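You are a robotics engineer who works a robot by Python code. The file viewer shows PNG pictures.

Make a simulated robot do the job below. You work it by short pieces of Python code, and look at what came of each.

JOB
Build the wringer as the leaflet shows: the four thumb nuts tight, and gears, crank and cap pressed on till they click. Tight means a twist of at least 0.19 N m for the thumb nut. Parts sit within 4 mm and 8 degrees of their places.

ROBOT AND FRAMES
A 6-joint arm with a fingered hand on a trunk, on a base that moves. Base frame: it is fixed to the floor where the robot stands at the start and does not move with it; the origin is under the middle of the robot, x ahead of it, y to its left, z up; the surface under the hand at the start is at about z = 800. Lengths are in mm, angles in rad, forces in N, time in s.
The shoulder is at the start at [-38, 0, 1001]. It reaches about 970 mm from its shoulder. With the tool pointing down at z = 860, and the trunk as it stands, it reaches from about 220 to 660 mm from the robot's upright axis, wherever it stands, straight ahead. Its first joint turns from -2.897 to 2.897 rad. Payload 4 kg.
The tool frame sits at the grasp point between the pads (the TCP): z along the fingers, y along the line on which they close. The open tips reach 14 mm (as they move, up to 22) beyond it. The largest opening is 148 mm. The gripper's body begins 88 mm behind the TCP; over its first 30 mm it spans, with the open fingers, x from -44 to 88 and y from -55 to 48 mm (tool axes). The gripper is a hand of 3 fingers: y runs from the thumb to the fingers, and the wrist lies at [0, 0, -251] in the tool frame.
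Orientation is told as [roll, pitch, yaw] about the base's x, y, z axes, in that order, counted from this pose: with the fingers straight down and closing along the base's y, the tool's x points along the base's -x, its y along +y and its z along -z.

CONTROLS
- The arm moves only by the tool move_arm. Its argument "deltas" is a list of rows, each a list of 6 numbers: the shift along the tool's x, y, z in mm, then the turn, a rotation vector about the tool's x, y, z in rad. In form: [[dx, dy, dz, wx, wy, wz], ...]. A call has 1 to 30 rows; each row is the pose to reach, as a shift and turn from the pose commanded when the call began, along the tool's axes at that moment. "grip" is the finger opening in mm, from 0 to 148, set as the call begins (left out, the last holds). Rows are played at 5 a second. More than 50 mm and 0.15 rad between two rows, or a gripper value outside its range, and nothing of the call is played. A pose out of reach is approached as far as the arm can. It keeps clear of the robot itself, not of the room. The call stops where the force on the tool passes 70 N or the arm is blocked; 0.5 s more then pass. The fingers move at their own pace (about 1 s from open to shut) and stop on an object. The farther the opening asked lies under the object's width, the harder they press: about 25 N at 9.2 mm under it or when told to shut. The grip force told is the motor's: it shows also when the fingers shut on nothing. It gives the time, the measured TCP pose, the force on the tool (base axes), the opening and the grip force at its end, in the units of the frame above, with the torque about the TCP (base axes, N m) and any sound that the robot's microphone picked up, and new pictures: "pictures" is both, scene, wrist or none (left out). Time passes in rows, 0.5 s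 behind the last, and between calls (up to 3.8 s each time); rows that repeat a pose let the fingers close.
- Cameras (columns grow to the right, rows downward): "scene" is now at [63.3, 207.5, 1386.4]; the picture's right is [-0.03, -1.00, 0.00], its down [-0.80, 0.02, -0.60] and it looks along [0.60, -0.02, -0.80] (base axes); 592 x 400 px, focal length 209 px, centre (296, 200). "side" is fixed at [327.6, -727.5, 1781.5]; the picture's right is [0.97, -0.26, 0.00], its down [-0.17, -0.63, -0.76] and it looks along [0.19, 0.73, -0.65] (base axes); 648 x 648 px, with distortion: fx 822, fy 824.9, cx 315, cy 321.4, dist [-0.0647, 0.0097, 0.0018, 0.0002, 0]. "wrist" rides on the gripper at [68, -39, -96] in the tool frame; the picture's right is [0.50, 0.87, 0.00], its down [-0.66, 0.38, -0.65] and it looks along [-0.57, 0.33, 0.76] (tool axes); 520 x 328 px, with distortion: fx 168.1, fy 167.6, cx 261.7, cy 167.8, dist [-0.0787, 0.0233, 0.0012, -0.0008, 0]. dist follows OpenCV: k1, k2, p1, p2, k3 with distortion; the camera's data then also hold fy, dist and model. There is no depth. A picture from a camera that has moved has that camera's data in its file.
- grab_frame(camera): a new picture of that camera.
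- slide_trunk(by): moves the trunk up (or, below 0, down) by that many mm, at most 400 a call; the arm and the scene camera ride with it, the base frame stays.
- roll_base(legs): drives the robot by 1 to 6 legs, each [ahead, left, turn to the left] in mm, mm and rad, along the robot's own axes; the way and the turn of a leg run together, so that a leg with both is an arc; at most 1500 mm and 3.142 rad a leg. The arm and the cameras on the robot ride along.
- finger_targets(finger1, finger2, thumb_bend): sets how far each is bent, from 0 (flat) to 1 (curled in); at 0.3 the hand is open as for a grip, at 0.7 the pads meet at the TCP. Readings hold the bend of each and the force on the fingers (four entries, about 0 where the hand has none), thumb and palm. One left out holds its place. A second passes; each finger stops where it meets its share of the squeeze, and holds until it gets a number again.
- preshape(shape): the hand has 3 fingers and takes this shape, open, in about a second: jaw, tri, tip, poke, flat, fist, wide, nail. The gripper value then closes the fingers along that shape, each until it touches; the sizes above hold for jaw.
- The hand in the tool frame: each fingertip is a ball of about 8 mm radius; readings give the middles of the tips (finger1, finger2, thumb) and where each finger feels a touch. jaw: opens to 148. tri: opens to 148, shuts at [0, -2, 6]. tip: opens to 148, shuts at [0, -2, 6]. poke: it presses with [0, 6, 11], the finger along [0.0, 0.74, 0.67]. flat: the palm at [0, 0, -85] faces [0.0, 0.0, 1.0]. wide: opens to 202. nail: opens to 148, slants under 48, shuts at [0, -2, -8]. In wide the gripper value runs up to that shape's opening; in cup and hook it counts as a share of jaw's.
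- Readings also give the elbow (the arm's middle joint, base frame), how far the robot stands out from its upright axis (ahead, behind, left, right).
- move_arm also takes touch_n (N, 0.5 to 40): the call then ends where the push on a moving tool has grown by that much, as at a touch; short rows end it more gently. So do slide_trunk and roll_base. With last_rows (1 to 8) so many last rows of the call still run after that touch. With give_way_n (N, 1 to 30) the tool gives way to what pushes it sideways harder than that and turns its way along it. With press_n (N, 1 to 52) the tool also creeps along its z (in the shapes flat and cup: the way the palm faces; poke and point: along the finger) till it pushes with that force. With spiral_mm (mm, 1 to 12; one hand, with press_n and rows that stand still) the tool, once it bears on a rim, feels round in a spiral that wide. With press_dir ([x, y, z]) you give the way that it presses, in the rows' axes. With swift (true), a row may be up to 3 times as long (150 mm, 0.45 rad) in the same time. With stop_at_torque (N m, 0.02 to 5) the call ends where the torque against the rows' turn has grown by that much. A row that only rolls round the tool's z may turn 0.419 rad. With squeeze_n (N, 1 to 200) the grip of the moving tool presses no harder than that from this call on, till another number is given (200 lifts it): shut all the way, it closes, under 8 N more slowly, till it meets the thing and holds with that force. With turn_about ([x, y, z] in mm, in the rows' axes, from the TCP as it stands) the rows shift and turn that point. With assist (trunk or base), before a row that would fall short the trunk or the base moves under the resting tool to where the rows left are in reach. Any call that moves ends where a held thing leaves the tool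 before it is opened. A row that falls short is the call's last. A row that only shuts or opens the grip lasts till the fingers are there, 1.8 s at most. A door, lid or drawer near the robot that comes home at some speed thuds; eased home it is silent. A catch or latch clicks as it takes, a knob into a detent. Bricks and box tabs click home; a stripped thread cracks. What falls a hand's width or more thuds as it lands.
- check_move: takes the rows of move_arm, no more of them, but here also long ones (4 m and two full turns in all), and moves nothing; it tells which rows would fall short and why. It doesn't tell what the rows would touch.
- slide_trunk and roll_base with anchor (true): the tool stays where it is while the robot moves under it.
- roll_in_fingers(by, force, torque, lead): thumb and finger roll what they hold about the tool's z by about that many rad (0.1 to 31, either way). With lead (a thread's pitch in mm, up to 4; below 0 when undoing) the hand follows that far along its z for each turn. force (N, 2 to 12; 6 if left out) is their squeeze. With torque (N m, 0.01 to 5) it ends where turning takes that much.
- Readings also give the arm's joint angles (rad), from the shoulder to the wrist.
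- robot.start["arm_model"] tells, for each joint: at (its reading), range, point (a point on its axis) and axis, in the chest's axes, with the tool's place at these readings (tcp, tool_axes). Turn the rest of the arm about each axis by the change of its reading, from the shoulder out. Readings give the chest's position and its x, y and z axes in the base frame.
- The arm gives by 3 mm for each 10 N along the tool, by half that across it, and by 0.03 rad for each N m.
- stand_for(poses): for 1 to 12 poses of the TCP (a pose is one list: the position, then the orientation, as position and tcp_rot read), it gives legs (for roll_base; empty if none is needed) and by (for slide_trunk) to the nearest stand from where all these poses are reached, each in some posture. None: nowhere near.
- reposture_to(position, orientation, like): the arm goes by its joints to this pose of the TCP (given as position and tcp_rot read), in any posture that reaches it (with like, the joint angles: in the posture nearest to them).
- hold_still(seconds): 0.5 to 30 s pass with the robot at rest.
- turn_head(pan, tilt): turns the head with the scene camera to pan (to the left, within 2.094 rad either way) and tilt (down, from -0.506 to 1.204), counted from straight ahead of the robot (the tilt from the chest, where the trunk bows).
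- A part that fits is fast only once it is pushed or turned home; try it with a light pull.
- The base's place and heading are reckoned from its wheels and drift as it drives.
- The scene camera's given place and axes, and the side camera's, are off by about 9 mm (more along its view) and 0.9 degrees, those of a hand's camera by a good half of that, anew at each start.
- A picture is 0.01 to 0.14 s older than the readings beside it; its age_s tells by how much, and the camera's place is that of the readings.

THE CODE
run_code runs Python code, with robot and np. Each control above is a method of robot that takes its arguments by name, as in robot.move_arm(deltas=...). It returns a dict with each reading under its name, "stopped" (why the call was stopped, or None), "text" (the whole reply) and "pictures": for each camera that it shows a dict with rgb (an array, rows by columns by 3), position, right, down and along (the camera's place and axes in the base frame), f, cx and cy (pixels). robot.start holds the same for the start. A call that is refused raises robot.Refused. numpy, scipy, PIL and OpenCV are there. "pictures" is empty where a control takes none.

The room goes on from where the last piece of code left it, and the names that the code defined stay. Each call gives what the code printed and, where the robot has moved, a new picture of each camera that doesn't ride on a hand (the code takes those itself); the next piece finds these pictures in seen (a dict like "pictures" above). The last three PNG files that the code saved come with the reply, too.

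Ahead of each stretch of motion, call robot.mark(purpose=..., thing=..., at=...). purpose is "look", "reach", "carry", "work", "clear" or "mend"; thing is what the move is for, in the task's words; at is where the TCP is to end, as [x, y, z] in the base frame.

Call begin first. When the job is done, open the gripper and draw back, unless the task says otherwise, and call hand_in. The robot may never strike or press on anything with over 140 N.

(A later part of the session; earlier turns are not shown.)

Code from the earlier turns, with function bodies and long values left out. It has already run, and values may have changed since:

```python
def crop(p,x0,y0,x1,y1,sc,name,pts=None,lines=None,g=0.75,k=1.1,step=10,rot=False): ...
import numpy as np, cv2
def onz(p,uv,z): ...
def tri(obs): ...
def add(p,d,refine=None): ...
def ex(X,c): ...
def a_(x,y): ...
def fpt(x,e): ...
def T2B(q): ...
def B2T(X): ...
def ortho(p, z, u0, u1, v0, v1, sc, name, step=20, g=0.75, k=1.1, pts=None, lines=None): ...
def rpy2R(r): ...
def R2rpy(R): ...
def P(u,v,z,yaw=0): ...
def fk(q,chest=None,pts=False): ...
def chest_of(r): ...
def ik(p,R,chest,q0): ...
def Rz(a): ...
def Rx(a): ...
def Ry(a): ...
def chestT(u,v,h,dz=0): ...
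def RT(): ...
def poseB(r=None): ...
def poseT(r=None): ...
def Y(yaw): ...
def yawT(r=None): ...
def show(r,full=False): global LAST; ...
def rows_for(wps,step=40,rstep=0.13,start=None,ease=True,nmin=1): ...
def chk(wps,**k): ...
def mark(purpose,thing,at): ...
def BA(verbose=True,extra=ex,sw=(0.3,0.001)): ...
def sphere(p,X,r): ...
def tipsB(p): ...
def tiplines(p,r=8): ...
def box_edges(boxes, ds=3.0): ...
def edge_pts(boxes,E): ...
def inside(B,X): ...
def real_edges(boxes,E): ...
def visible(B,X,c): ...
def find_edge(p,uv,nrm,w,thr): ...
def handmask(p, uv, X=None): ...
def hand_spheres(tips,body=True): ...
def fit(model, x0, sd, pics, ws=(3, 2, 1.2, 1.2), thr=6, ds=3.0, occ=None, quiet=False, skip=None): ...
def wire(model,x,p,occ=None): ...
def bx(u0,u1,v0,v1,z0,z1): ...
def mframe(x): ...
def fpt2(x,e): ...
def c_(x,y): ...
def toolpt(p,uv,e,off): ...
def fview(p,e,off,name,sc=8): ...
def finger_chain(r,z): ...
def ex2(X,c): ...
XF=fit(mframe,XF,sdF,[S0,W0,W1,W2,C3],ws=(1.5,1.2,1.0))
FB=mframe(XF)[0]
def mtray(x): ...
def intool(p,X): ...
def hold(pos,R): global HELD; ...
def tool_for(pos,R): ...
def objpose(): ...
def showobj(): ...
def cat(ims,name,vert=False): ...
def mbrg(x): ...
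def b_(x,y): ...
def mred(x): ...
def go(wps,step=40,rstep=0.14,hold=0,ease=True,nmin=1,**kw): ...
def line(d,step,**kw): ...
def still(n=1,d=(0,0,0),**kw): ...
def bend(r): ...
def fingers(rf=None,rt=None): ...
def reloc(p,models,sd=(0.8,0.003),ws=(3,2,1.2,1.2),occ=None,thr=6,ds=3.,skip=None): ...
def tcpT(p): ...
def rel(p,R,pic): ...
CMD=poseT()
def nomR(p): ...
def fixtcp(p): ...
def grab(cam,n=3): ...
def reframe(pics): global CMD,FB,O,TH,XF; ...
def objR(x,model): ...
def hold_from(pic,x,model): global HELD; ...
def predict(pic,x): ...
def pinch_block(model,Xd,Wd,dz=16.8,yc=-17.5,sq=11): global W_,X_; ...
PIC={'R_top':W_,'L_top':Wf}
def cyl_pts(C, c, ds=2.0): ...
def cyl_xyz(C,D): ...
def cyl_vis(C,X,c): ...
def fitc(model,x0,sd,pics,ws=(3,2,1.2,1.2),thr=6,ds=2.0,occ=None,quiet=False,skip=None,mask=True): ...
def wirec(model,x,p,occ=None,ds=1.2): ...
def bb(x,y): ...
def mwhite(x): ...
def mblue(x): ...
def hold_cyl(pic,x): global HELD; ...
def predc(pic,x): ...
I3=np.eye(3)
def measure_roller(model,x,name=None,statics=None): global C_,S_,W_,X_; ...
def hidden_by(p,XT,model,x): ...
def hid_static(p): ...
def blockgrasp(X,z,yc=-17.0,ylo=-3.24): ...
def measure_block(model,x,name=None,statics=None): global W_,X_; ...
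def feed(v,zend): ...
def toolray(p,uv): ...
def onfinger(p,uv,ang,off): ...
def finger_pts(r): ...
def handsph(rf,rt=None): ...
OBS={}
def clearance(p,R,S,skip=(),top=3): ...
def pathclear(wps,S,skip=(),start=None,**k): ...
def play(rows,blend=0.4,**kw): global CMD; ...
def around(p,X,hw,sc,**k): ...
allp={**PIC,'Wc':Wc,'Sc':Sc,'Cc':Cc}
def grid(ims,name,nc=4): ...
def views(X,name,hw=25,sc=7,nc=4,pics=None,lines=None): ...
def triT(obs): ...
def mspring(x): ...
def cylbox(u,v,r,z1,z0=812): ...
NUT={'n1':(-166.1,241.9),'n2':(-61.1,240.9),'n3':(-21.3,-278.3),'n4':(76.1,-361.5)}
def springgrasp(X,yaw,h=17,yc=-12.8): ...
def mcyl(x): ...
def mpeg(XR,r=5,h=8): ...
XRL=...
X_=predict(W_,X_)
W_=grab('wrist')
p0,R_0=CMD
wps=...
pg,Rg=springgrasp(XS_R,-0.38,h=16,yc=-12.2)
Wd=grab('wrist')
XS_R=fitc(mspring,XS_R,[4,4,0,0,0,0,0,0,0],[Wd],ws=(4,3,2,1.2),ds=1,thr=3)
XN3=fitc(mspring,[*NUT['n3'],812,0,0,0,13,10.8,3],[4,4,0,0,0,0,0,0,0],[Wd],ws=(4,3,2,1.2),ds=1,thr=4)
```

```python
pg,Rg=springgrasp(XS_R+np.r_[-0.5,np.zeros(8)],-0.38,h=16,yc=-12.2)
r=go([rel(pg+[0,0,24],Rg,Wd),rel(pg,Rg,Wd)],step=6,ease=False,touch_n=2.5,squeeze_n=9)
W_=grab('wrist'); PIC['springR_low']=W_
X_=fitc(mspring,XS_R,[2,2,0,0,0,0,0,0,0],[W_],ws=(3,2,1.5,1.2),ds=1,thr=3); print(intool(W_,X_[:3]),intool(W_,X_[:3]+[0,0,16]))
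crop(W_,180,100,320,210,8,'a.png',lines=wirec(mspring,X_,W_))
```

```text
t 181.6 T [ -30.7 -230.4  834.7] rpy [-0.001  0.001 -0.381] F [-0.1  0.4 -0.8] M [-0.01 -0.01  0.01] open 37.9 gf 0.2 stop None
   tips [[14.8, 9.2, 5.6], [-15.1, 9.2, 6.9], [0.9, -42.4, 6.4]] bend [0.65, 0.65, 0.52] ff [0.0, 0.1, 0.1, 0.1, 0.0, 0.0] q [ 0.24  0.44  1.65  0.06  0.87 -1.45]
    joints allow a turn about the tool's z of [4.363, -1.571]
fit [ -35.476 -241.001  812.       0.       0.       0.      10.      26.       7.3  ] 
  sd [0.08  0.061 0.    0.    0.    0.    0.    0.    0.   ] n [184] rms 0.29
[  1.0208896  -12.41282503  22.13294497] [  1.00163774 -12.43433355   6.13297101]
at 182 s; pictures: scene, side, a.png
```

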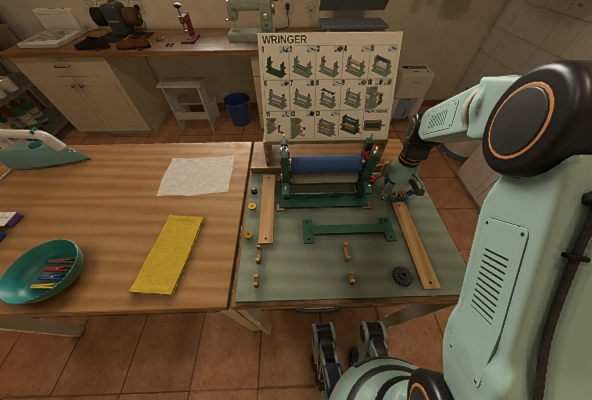

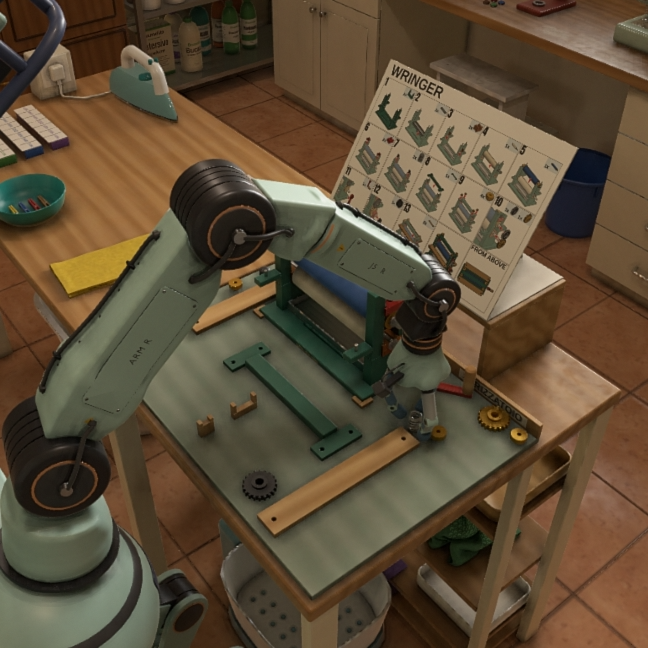

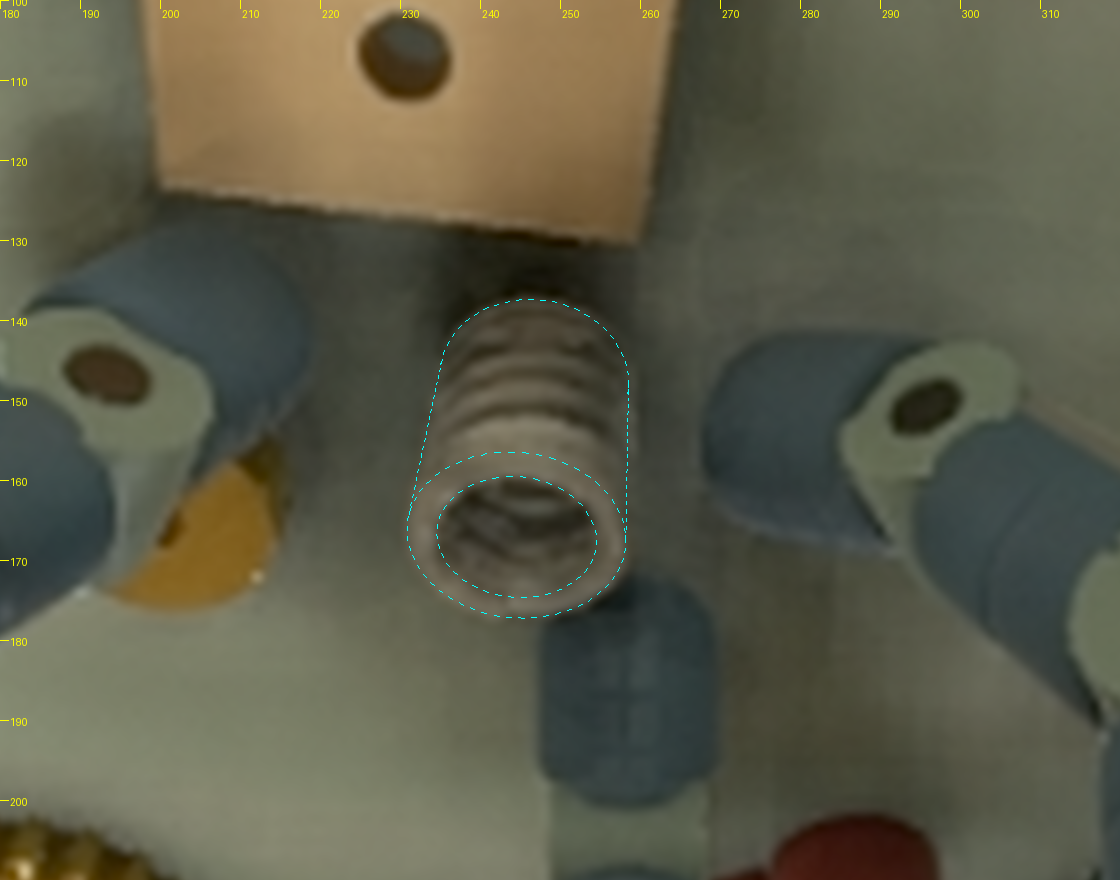

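```python
r=fingers(7,18)
for i in range(2):
    if r['grip_force']>4: break
    r=show(robot.hold_still(seconds=0.5))
W_=grab('wrist')
p,Rt=tcpT(W_); HELD=(np.array([-0.3,-9.3,22.3]),Rt.T@Rz(-0.38))
X_=predict(W_,X_)
crop(W_,180,100,320,210,6,'b.png',lines=wirec(mspring,X_,W_))
pt,Rt=tool_for([0,-125,1018],I3)
p0,R_0=CMD
wps=[(p0+[0,0,40],R_0),(np.array([-24,-222,1000.]),Y(-0.2)),(np.array([-10,-185,1075.]),Rt),(np.array([0,pt[1]-8,1076.]),Rt),(pt,Rt)]
S=np.vstack([handsph(8,24),[[0,-9.3,14,10]],[[0,-9.3,6,10]]])
print(pathclear(wps,S,skip=('mat','boardR','n3'),step=36))
if r['grip_force']>4:
    mark('carry','spring',tool_for([0,-125,981],I3)[0])
    r=go(wps,step=36)
    W_=grab('wrist'); reloc(W_,[mframe(XF)],ws=(4,3,2,1.2),skip=hid_static(W_)); Sc=grab('side')
    x=XRL.copy(); x[:6]=[0,-125,965,0,0,0]
    XRR=fit(mred,x,[1,1,3,.03,.06,.06,0,0,0,0,0],[W_,Sc],ws=(3,2,1.2),ds=1,thr=4,occ=FB)
    X_=predict(W_,X_); print(X_[:6].round(2))
    crop(W_,190,80,320,210,8,'a.png',lines=wirec(mspring,X_,W_)+wire(mred,XRR,W_,FB)+wirec(mpeg(XRR),[0],W_))
```

```text
t 182.9 T [ -30.7 -230.5  834.7] rpy [-0.001  0.001 -0.381] F [ 0.3 -0.8  0.6] M [ 0.02 -0.02  0.03] open 17.4 gf 3.2 stop None
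   tips [[8.1, 5.2, 6.5], [-7.9, 6.0, 6.9], [-0.3, -24.8, 7.7]] bend [0.68, 0.69, 0.62] ff [1.9, 1.8, 0.0, 0.0, 3.7, 0.0] q [ 0.24  0.44  1.65  0.06  0.86 -1.45]
    mean force [-0.02, -0.02, 0.09]
    touch [[3.5, 1.6, 7.2], [-4.5, -0.4, 6.3], [-0.9, -19.5, 8.6]]
t 183.4 T [ -30.7 -230.3  834.7] rpy [-0.001  0.001 -0.381] F [ 0.   0.3 -0.7] M [ 0.02  0.   -0.01] open 15.5 gf 9.0 stop None
   tips [[8.1, 5.2, 6.5], [-8.8, 4.9, 6.5], [0.1, -23.7, 6.7]] bend [0.68, 0.69, 0.63] ff [5.2, 4.8, 0.1, 0.1, 9.0, 0.1] q [ 0.24  0.44  1.65  0.06  0.86 -1.45]
    mean force [0.35, 0.12, 0.61]
    touch [[5.2, 1.8, 7.6], [-3.8, 0.7, 6.7], [0.6, -19.5, 6.6]]
(11, [(10.1, 'stud-1-1', [-0.0, -116.0, 1040.0]), (17.0, 'stud-1-1', [-0.0, -117.0, 1058.0]), (27.9, 'shaftU', [-30.0, -230.0, 853.0])], (10.1, 'stud-1-1', [-0.0, -116.0, 1040.0]))
t 186.1 T [   0.1 -115.3 1040.6] rpy [-0.003 -0.001  0.002] F [ 0.6 -0.4 -0.2] M [-0.    0.02 -0.01] open 15.4 gf 9.4 stop None
   tips [[8.8, 5.5, 7.0], [-7.8, 4.7, 6.1], [0.1, -23.7, 6.7]] bend [0.68, 0.69, 0.62] ff [5.0, 4.7, 0.0, 0.1, 9.0, 0.0] q [ 0.01  0.29  1.26 -0.    1.4  -1.57]
    touch [[4.8, 0.9, 7.0], [-2.9, 0.2, 5.3], [0.2, -19.0, 6.9]]
    joints allow a turn about the tool's z of [4.538, -1.396]
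reloc n 930 rms 0.43 dTCP [1.25 0.04 0.04] drot [-0.0073  0.0091 -0.0011]
fit [   1.209 -124.369  965.18     0.006    0.055    0.012   15.942   14.156   15.827   20.786   11.008] 
  sd [0.271 0.126 0.316 0.005 0.01  0.013 0.    0.    0.    0.    0.   ] n [184, 179] rms 0.24
[  -0.1  -123.52 1018.83   -0.     -0.01    0.01]
at 186 s; pictures: scene, side, b.png, a.png
```

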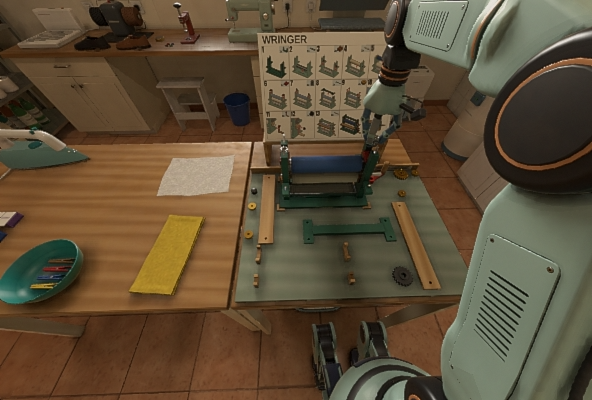

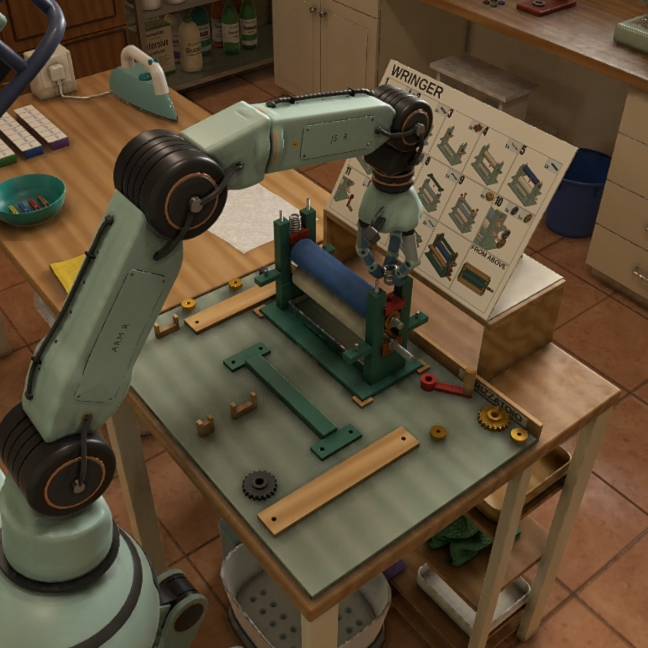

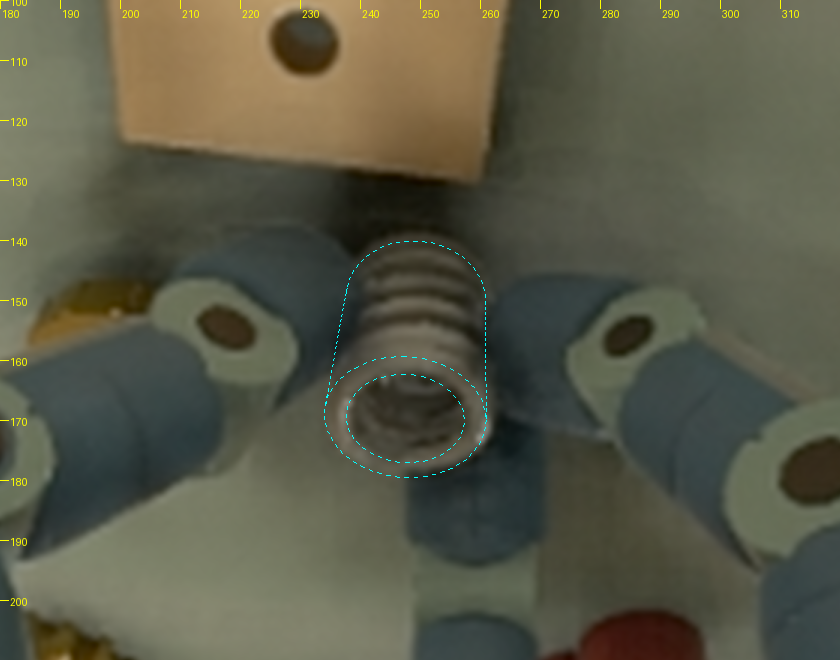

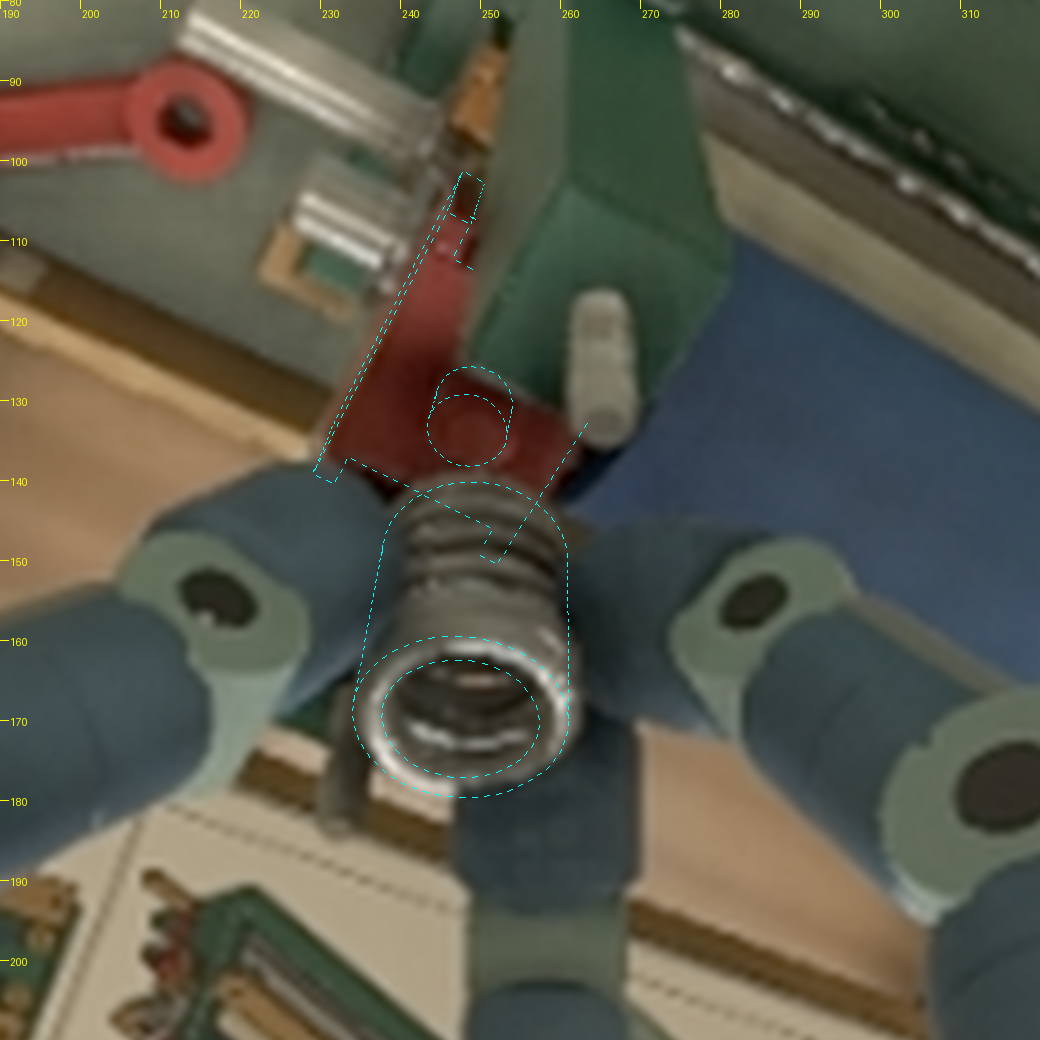

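```python
PIC['R_spring_top']=W_
HELD=(np.array([0.2,-8.9,22.6]),HELD[1])
pk=B2T(onz(W_,(248.8,133.3),989)); print(pk)
tg=np.array([0.6*pk[0]+0.4*XRR[0],0.5*(pk[1]-125.3)])
r=go([rel(*tool_for([*tg,1008],I3),W_),rel(*tool_for([*tg,993],I3),W_)],step=4.5,ease=False,touch_n=3)
W_=grab('wrist'); reloc(W_,[mframe(XF)],ws=(4,3,2,1.2),skip=hid_static(W_))
X_=predict(W_,X_); print(X_[:6].round(2))
if not r['stopped'] and np.linalg.norm(X_[:2]-tg)<2:
    r=go([rel(*tool_for([*tg,990.5],I3),W_),rel(*tool_for([*tg,977.5],I3),W_)],step=1.6,ease=False,touch_n=3)
    W_=grab('wrist'); reloc(W_,[mframe(XF)],ws=(4,3,2,1.2),skip=hid_static(W_))
    X_=predict(W_,X_); print(X_[:6].round(2))
crop(W_,190,80,320,210,8,'a.png',lines=wirec(mspring,X_,W_)+wire(mred,XRR,W_,FB))
```

```text
[   0.70587385 -125.61662969  989.        ]
t 187.7 T [   1.7 -116.9 1015.1] rpy [ 0.005 -0.01   0.004] F [-1.2  0.5  0.8] M [ 0.03 -0.03 -0.01] open 15.4 gf 9.8 stop None
   tips [[9.0, 5.8, 7.0], [-7.8, 4.7, 6.1], [0.1, -23.7, 6.7]] bend [0.68, 0.69, 0.62] ff [5.5, 6.0, 0.1, 0.0, 8.7, 0.0] q [ 0.02  0.29  1.33  0.01  1.31 -1.58]
    touch [[5.5, 1.3, 6.9], [-5.8, 0.4, 6.3], [0.0, -18.7, 6.4]]
    joints allow a turn about the tool's z of [4.538, -1.396]
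reloc n 880 rms 0.41 dTCP [1.28 0.76 1.44] drot [-0.0076  0.0051 -0.0031]
[   0.25 -124.79  993.85   -0.     -0.     -0.  ]
t 190.2 T [   1.8 -117.5 1004.1] rpy [ 0.005 -0.01   0.004] F [-0.2  0.2  0.8] M [0.   0.01 0.03] open 15.3 gf 8.9 stop stopped in row 10: the force on the tool changed by as much as was asked; the commanded pose now lies on the row's line, as far along as the tool got
   tips [[8.8, 6.2, 7.1], [-7.8, 5.9, 5.9], [-0.5, -23.2, 7.4]] bend [0.68, 0.69, 0.62] ff [5.4, 4.9, 0.0, 0.0, 8.2, 0.0] q [ 0.02  0.3   1.35  0.01  1.29 -1.58]
    touch [[5.0, 1.0, 7.3], [-7.2, 2.3, 4.6], [0.2, -17.9, 6.9]]
    joints allow a turn about the tool's z of [4.538, -1.396]
    stopped in row 10 the force on the tool changed by as much as was asked; the commanded pose now lies on the row's line, as far along as the tool got
reloc n 918 rms 0.4 dTCP [ 0.66 -0.08 -1.19] drot [-0.0037  0.0084 -0.002 ]
[   1.55 -124.76  982.43    0.      0.      0.  ]
at 190 s; pictures: scene, side, a.png
```

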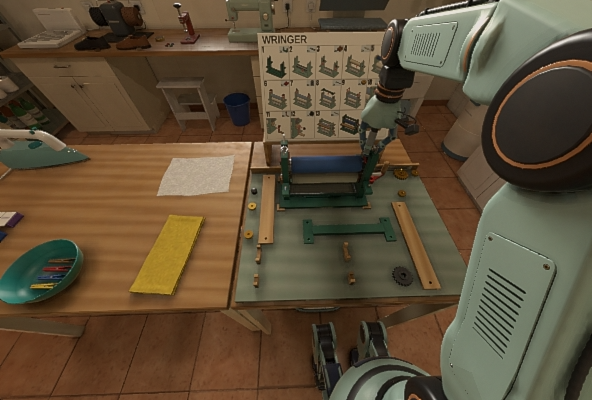

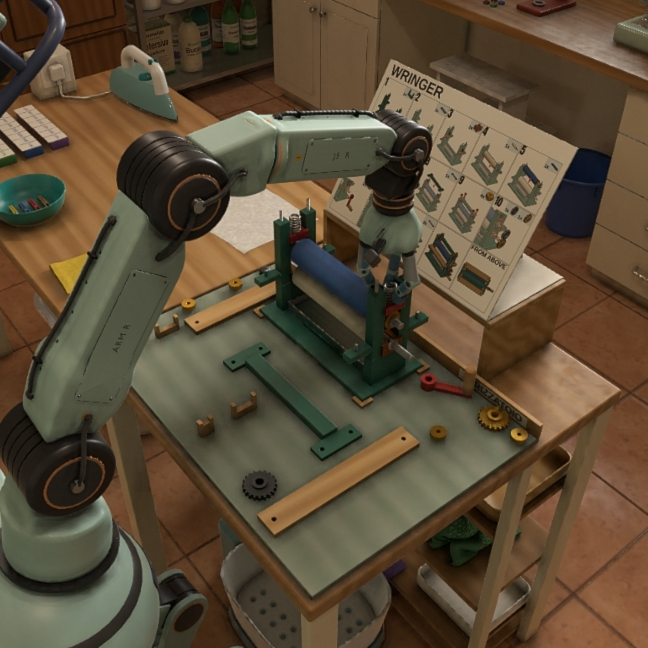

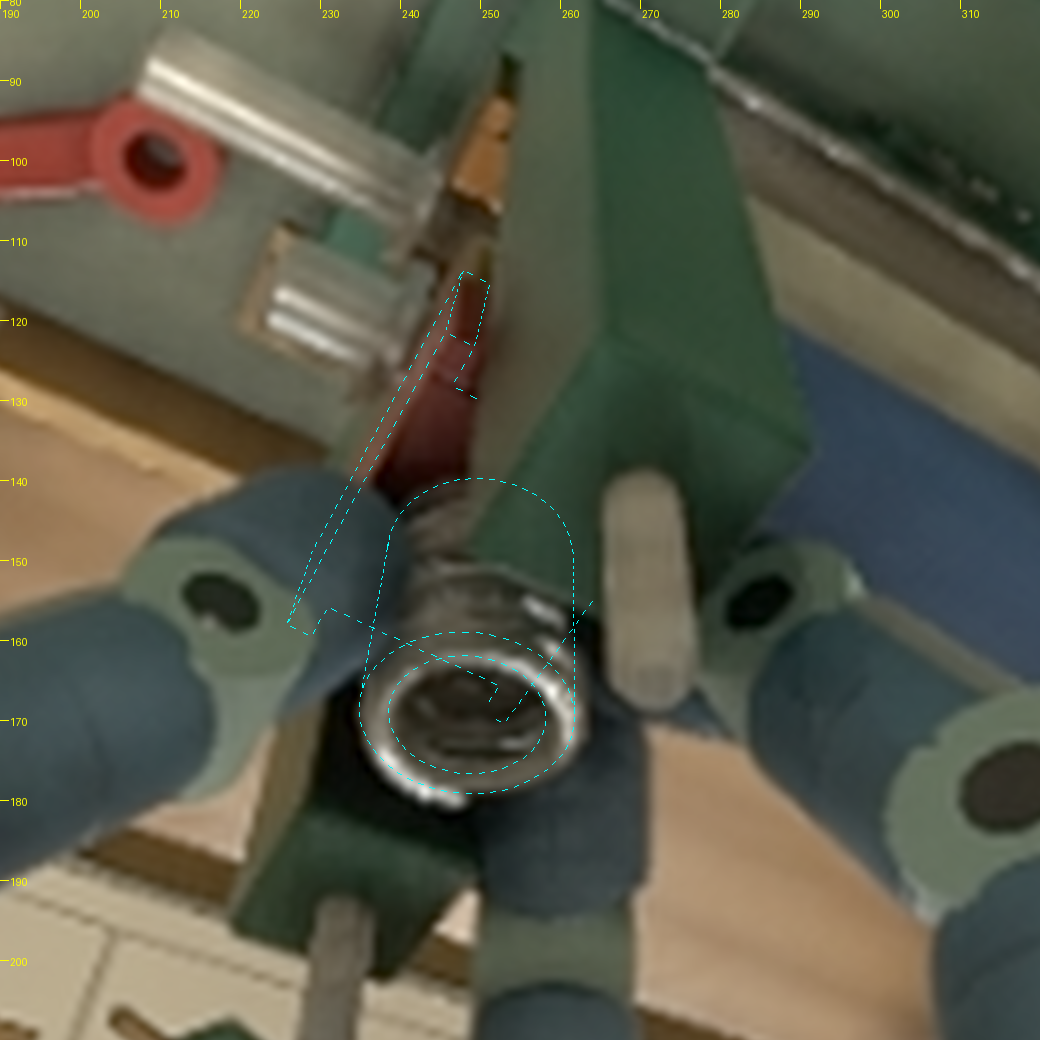

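```python
PIC['R_spring_low']=W_; allp.update(PIC); allp['Sc']=grab('side')
def mbar(x):
    u,v,z,th,a,b,pu,p0,p1,pt,hw,hl,z0,z1=x
    B=[bx(-hw,hw,-hl,hl,z0,z1)]
    for s in(-1,1): B.append(bx(-pu,pu,s*p0,s*p1,0,pt))
    return B,Rz(th)@Rx(a)@Ry(b),np.array([u,v,z])
XT=np.array([-156.6,-65.3,812,0,0,0,42,110,140,6.2,14,110,0,15])
pb={k:allp[k] for k in ['Wc','pegNL','Sc','red1_hover','white_hover','blue_hover','springR_hover']}
XT=fit(mbar,XT,[2,2,0,.02,0,0,2,2,2,1,2,3,0,4],[pb[k] for k in ['Wc','pegNL','Sc','red1_hover','white_hover']],ws=(4,3,2,1.2),ds=2,thr=5)
views([-156,50,818],'a.png',hw=60,sc=4,nc=3,pics=pb,lines=lambda p:wire(mbar,XT,p))
views([-156,-180,818],'b.png',hw=60,sc=4,nc=3,pics=pb,lines=lambda p:wire(mbar,XT,p))
```

```text
fit [-158.164  -65.054  812.       0.002    0.       0.      40.791  110.032  139.626    6.717   14.339  109.288    0.      14.352] 
  sd [0.023 0.053 0.    0.    0.    0.    0.04  0.066 0.064 0.058 0.023 0.105 0.    0.041] n [448, 450, 672, 466, 346] rms 0.38
a.png ['Wc', 'pegNL', 'Sc', 'red1_hover', 'white_hover', 'blue_hover']
b.png ['Sc', 'red1_hover', 'white_hover', 'blue_hover']
at 190 s; pictures: a.png, b.png
```

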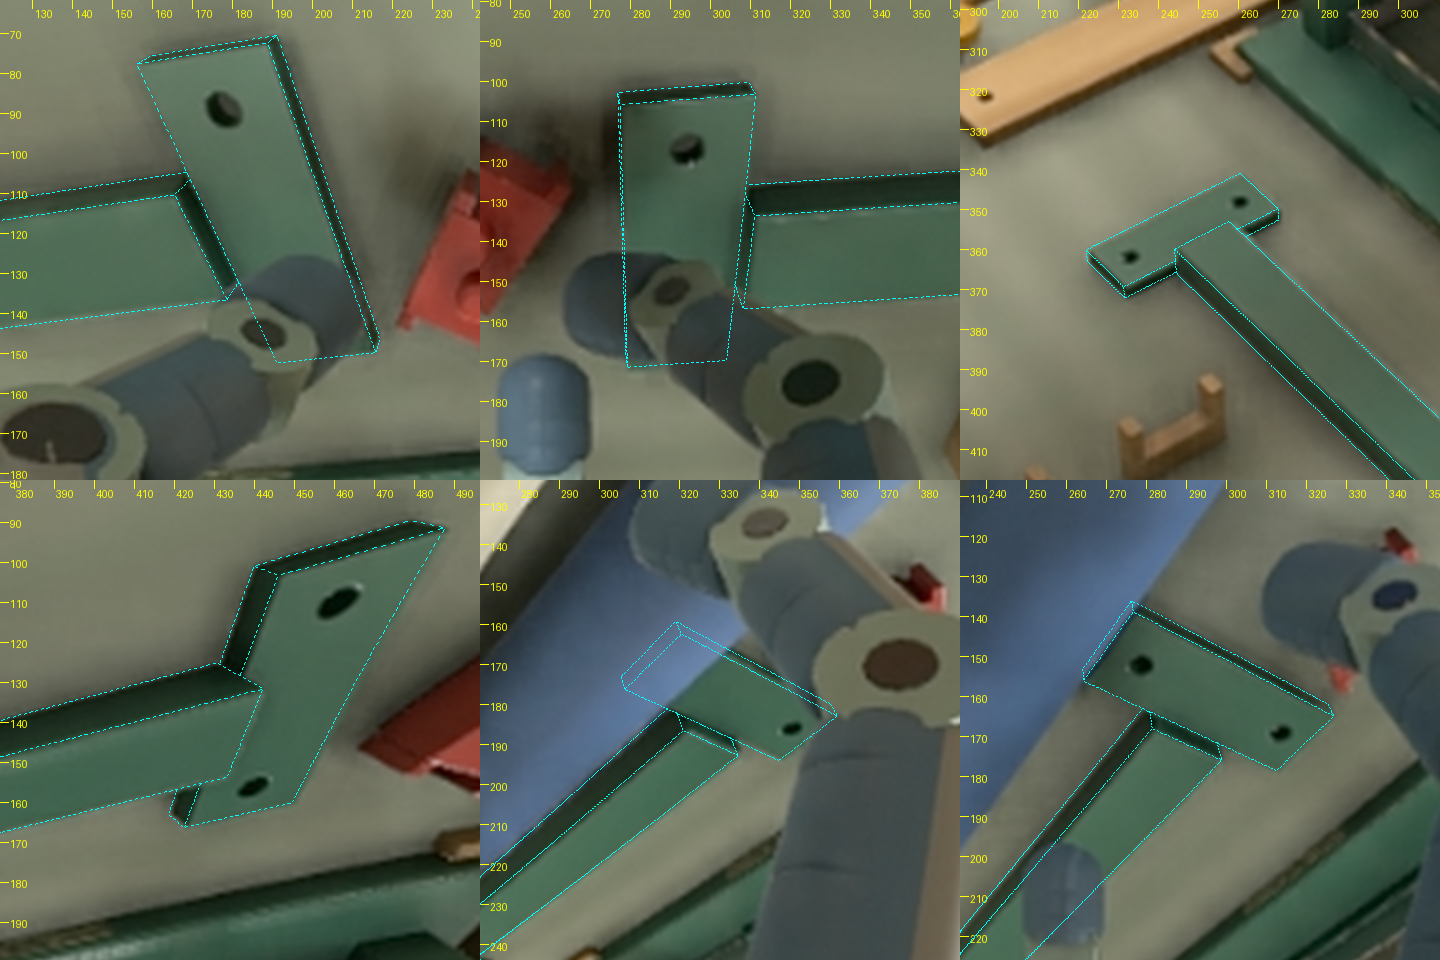

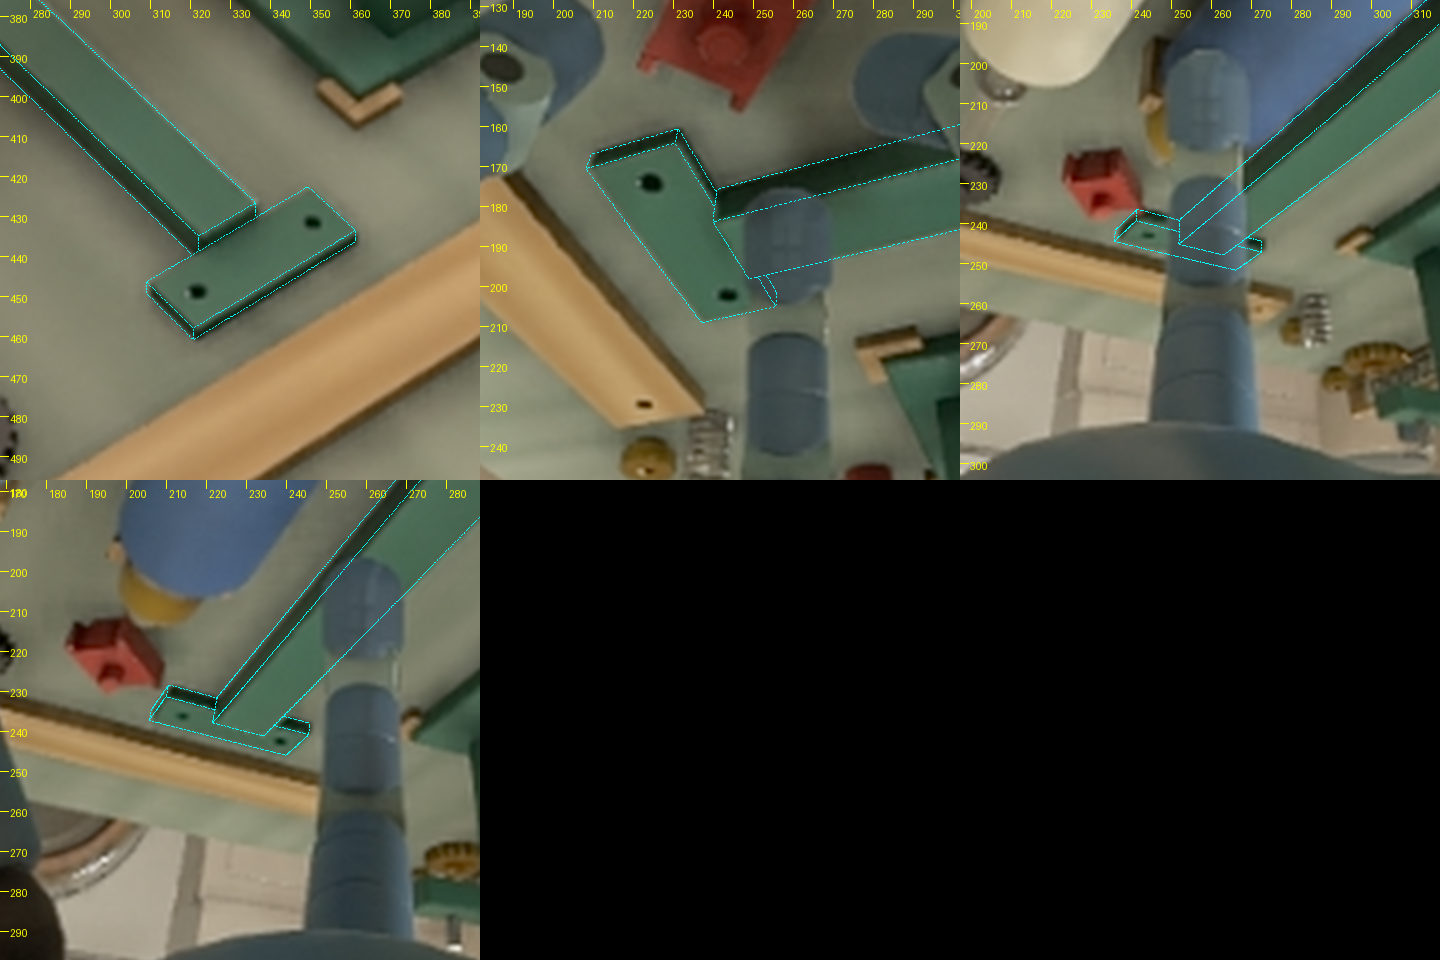

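```python
STUD={}
for q in(-1,1):
    for s in(-1,1):
        ks=[k for k in (['L_top_red','L_low_red','L_low2','L_spring_top','L_top'] if s>0 else ['R_top2','R_spring_top','R_spring_low','R_top','R_low'])]
        for k in ks:
            if 'adj' not in allp[k]: reloc(allp[k],[mframe(XF)],ws=(4,3,2,1.2),skip=hid_static(allp[k]))
        x=fitc(mcyl,[q*28.5,s*125,1011,0,0,0,3,23],[1,1,0,0,0,0,.5,2],[allp[k] for k in ks],ws=(2,1.5,1.2),ds=1,thr=4,mask=False); STUD[(q,s)]=x
pp={k:allp[k] for k in ['L_low2','L_spring_top','R_spring_low','R_low']}
ims=[]
for k,p in pp.items():
    s=1 if k[0]=='L' else -1
    for q in(-1,1): ims.append(around(p,[q*28.5,s*125,1024],26,6.5,lines=wirec(mcyl,STUD[(q,s)],p)))
grid(ims,'a.png')
def mhole(x):
    u,v,z,r=x; return [(-r,-0.01,0)],I3,np.array([u,v,z])
ims=[]
for k,uv in(('Wc',(177.7,88.7)),('pegNL',(294.3,117)),('springR_hover',(323.5,31))):
    p=allp[k]; X=B2T(onz(p,uv,818.6)); 
    x=fitc(mhole,[*X,3.7],[1,1,0,1],[p],ws=(2,1.5,1.2),ds=.5,thr=4,mask=False)
    ims.append(around(p,x[:3],12,14,lines=wirec(mhole,x,p,ds=.5)))
grid(ims,'b.png')
```

```text
fit [ -28.411 -124.691 1011.       0.       0.       0.       2.823   22.586] 
  sd [0.077 0.047 0.    0.    0.    0.    0.031 0.126] n [69, 67, 67, 41, 60] rms 0.39
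fit [ -29.396  124.501 1011.       0.       0.       0.       2.59    22.003] 
  sd [0.182 0.058 0.    0.    0.    0.    0.041 0.149] n [38, 67, 67, 67, 40] rms 0.37
fit [  28.965 -125.043 1011.       0.       0.       0.       2.824   23.534] 
  sd [0.105 0.048 0.    0.    0.    0.    0.026 0.046] n [58, 68, 72, 71, 62] rms 0.38
fit [  28.494  124.684 1011.       0.       0.       0.       2.885   21.68 ] 
  sd [0.08  0.045 0.    0.    0.    0.    0.024 0.131] n [54, 69, 70, 69, 65] rms 0.33
fit [-187.287   59.611  818.6      3.97 ] 
  sd [0.095 0.098 0.    0.069] n [98] rms 0.06
fit [-129.487   59.582  818.6      3.875] 
  sd [0.115 0.112 0.    0.08 ] n [96] rms 0.11
fit [-128.731 -190.721  818.6      4.002] 
  sd [0.063 0.067 0.    0.046] n [100] rms 0.08
at 190 s; pictures: a.png, b.png
```

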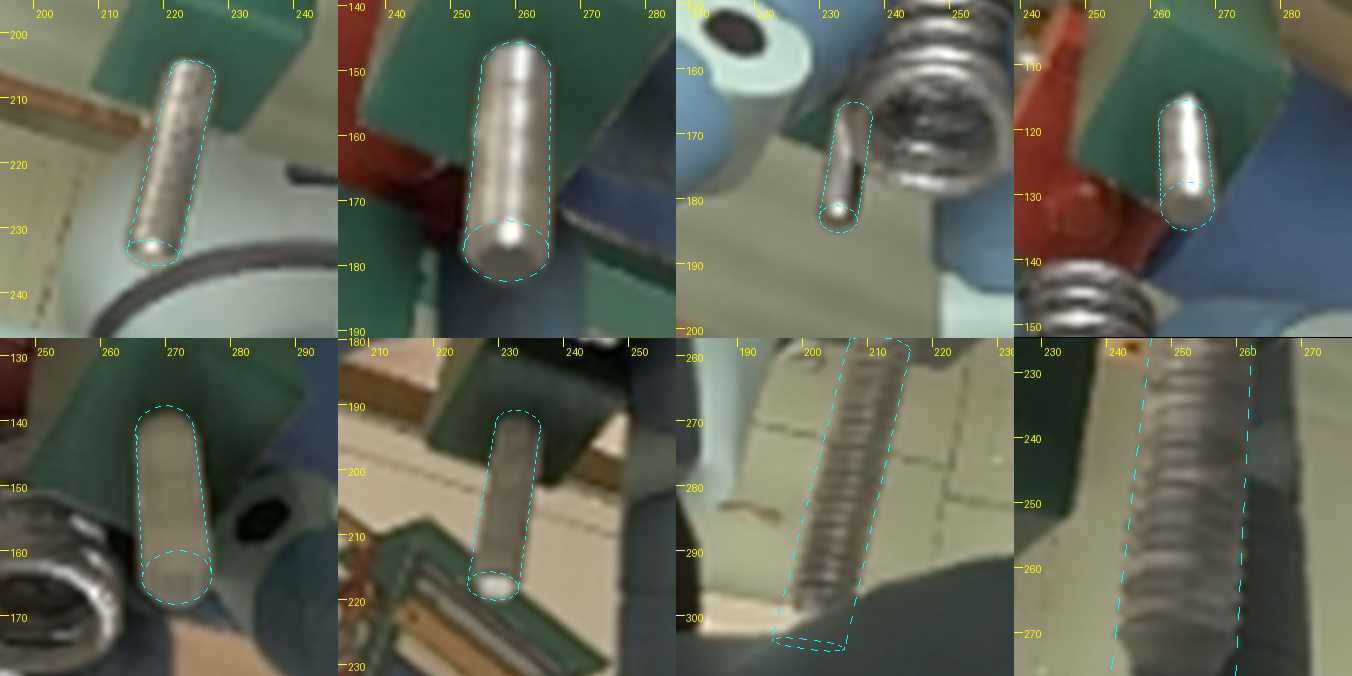

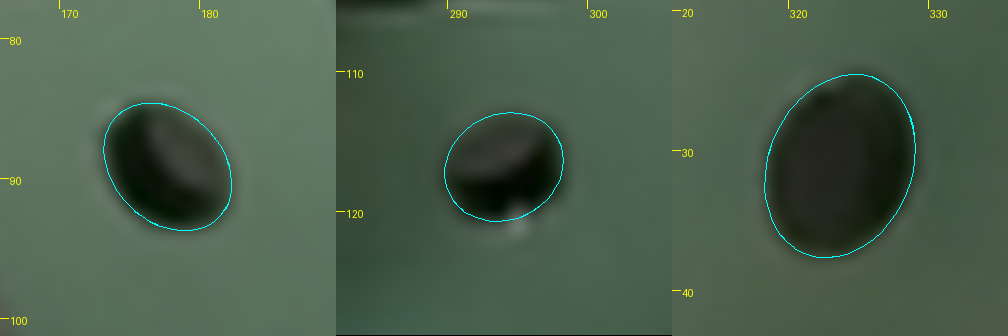

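```python
SU,SV=28.8,124.8
def bargrasp(X,yc=-7.3,dz=17):
    R=Y(X[3]-np.pi/2); return np.array([X[0],X[1],X[2]+dz])-R@[0,yc,0],R
pg,Rg=bargrasp(XT)
OBS['cradle1']=np.array(bx(-258,-210,-52,-38,812,846)); OBS['cradle2']=np.array(bx(-331,-283,-52,-38,812,846))
OBS['cradle3']=np.array(bx(-258,-210,198,212,812,846)); OBS['cradle4']=np.array(bx(-331,-283,198,212,812,846))
print(pg,clearance(pg,Rg,handsph(43),top=5))
mark('clear','spring',CMD[0]+[0,0,70])
r=still(1,grip=70,squeeze_n=16)
W_=grab('wrist'); crop(W_,190,80,320,210,6,'b.png')
p0,R_0=CMD
wps=[(p0+[0,2,40],R_0),(np.array([-25,-108,1075.]),Y(-0.25)),(np.array([-120,-80,1050.]),Y(-1.0)),(pg+[0,0,130],Y(-1.5)),(pg+[0,0,45],Rg)]
print(pathclear(wps,handsph(43),step=40,rstep=0.145))
mark('reach','top bar',pg)
r=go(wps,step=40,rstep=0.145)
Wd=grab('wrist'); PIC['bar_hover']=Wd
XT2=fit(mbar,XT,[3,3,0,.02,0,0]+[0]*8,[Wd],ws=(4,3,2,1.2),ds=2,thr=5); print(intool(Wd,XT2[:3]))
crop(Wd,0,0,520,328,2.5,'a.png',step=20,lines=wire(mbar,XT2,Wd))
```

```text
[-150.86353372  -65.04140727  829.        ] [(2.5, 'mat', [37.0, 21.0, 6.0]), (4.1, 'bar', [37.0, 21.0, 6.0]), (5.3, 'cradle1', [0.0, -53.0, -19.0]), (28.2, 'frame4', [-48.0, 28.0, -60.0]), (48.2, 'peg-1-1', [-48.0, 28.0, -60.0])]
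t 191.6 T [   2.9 -116.8 1004.9] rpy [ 0.005 -0.01   0.004] F [-0.2 -0.1 -0.5] M [ 0.05 -0.01  0.02] open 69.8 gf 0.0 stop None
   tips [[37.3, 20.9, 6.0], [-38.6, 22.0, 6.0], [0.3, -43.0, 6.0]] bend [0.51, 0.51, 0.51] ff [0.1, 0.1, 0.1, 0.0, 0.1, 0.1] q [ 0.02  0.3   1.34  0.01  1.29 -1.58]
    mean force [-0.07, -0.17, 0.36]
    joints allow a turn about the tool's z of [4.538, -1.396]
(15, [(14.0, 'frame3', [2.0, -116.0, 1027.0]), (21.8, 'cradle1', [-151.0, -65.0, 874.0]), (24.2, 'stud1-1', [-1.0, -114.0, 1057.0])], (21.8, 'cradle1', [-151.0, -65.0, 874.0]))
t 194.9 T [-149.9  -66.   874.3] rpy [-0.003 -0.003 -1.567] F [-0.5 -0.9 -0.7] M [-0.02 -0.   -0.01] open 69.9 gf 0.0 stop None
   tips [[37.3, 20.9, 6.0], [-38.6, 22.0, 6.0], [0.3, -43.0, 6.0]] bend [0.51, 0.51, 0.51] ff [0.0, 0.0, 0.0, 0.1, 0.1, 0.0] q [-0.12  0.09  2.09 -0.04  0.76  0.15]
    joints allow a turn about the tool's z of [2.793, -3.142]
fit [-156.716  -64.063  812.       0.004    0.       0.      40.791  110.032  139.626    6.717   14.339  109.288    0.      14.352] 
  sd [0.04  0.059 0.    0.001 0.    0.    0.    0.    0.    0.    0.    0.    0.    0.   ] n [489] rms 0.34
[ 1.09548535 -6.75296355 63.07407735]
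at 195 s; pictures: scene, side, b.png, a.png
```

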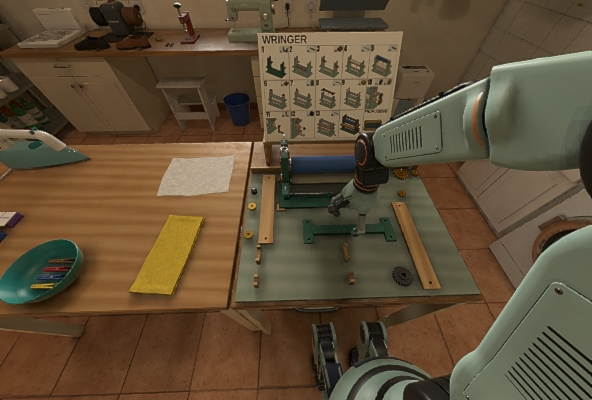

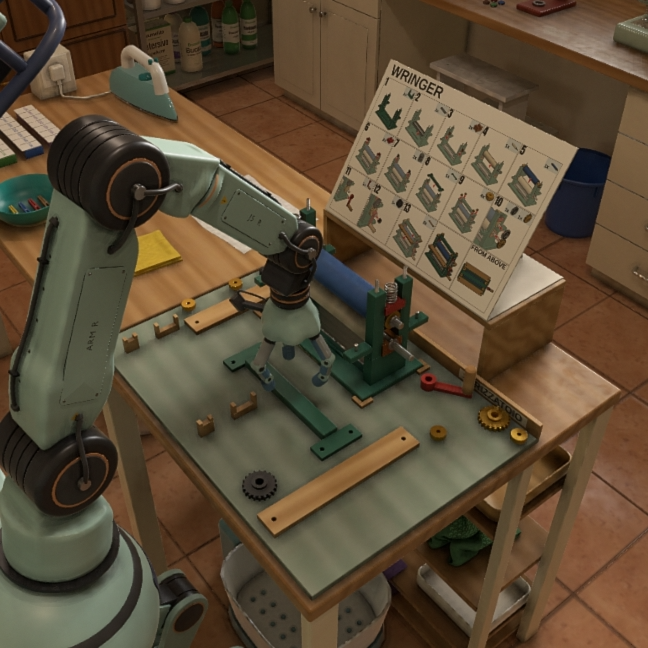

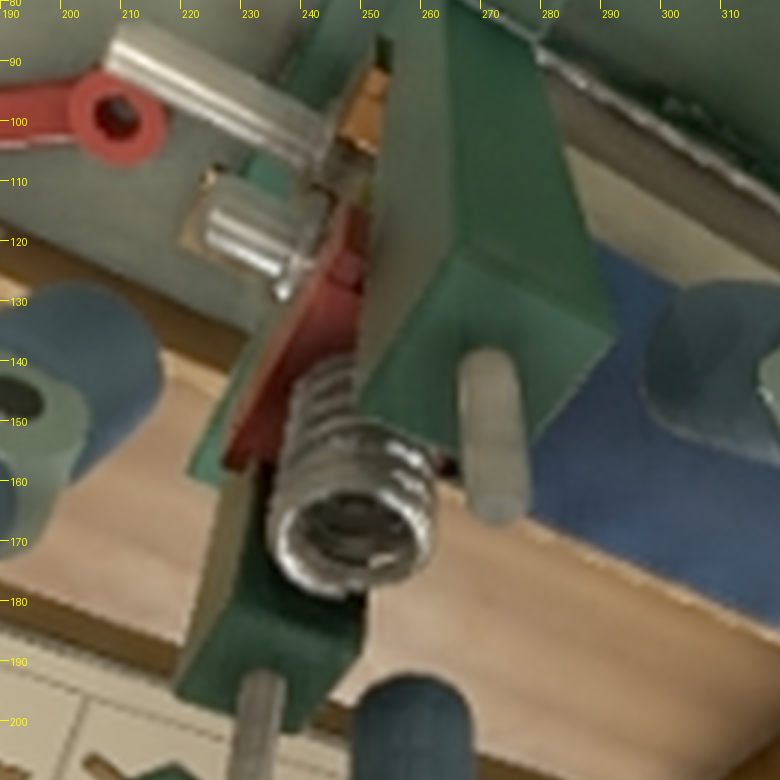

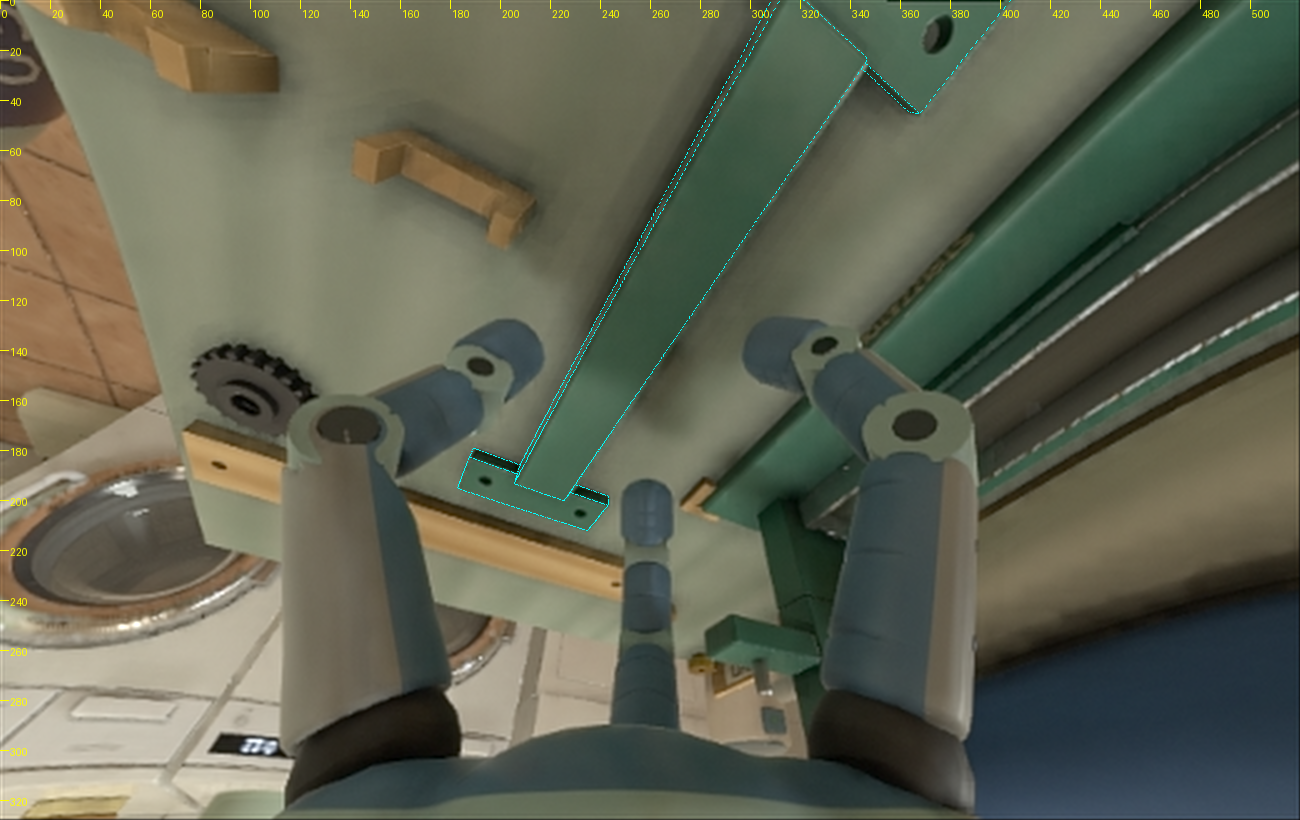

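```python
print([B2T(onz(Wd,uv,845)).round(1) for uv in [(205,93),(212,83),(200,99),(150,66)]])
pg,Rg=bargrasp(XT2,dz=17.3)
r=go([rel(pg+[0,0,22],Rg,Wd),rel(pg,Rg,Wd)],step=6,ease=False,touch_n=3)
W_=grab('wrist')
X_=fit(mbar,XT2,[3,3,1,.02,0,0]+[0]*8,[W_],ws=(4,3,2,1.2),ds=2,thr=5); print(intool(W_,X_[:3]))
if not r['stopped']:
    r=still(1,grip=18,squeeze_n=16)
    W_=grab('wrist')
    X_=fit(mbar,X_,[3,3,1,.02,.02,.02]+[0]*8,[W_],ws=(4,3,2,1.2),ds=2,thr=5); print(intool(W_,X_[:3]))
    hold_from(W_,X_,mbar)
crop(W_,0,0,520,328,2.5,'a.png',step=20,lines=wire(mbar,X_,W_))
```

```text
[array([-209.1,  -41. ,  845. ]), array([-206.9,  -31.9,  845. ]), array([-211. ,  -47.1,  845. ]), array([-248.3,  -41.7,  845. ])]
t 197.2 T [-149.6  -64.4  830.2] rpy [-0.001 -0.003 -1.567] F [ 0.4 -0.6  0.3] M [-0.   -0.03 -0.02] open 69.9 gf 0.1 stop None
   tips [[37.3, 20.9, 6.0], [-38.6, 22.0, 6.0], [0.3, -43.0, 6.0]] bend [0.51, 0.51, 0.51] ff [0.0, 0.1, 0.0, 0.0, 0.0, 0.1] q [-0.12  0.18  2.13 -0.04  0.64  0.16]
    joints allow a turn about the tool's z of [2.793, -3.142]
fit [-156.094  -63.946  811.928    0.002    0.       0.      40.791  110.032  139.626    6.717   14.339  109.288    0.      14.352] 
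  sd [0.054 0.046 0.081 0.001 0.    0.    0.    0.    0.    0.    0.    0.    0.    0.   ] n [457] rms 0.44
[-1.30975385 -7.31091027 17.97387321]
t 199.5 T [-149.6  -64.5  828.6] rpy [-0.003 -0.003 -1.567] F [ 3.1 -0.8 -0.4] M [-0.02  0.09  0.  ] open 35.7 gf 16.2 stop None
   tips [[15.7, 12.8, 3.5], [-16.5, 12.5, 4.5], [0.0, -26.4, 6.0]] bend [0.64, 0.64, 0.6] ff [10.7, 10.4, 0.0, 0.0, 19.0, 0.0] q [-0.12  0.18  2.13 -0.04  0.64  0.16]
    mean force [0.67, 0.39, 0.16]
    touch [[16.5, 6.8, 3.9], [-15.9, 6.9, 3.2], [-0.6, -23.0, 5.7]]
    joints allow a turn about the tool's z of [2.793, -3.142]
fit [-156.398  -64.664  811.023   -0.001   -0.009    0.015   40.791  110.032  139.626    6.717   14.339  109.288    0.      14.352] 
  sd [0.086 0.081 0.153 0.001 0.001 0.003 0.    0.    0.    0.    0.    0.    0.    0.   ] n [377] rms 0.35
[-0.99272656 -7.60177598 17.79424717]
at 200 s; pictures: scene, side, a.png
```

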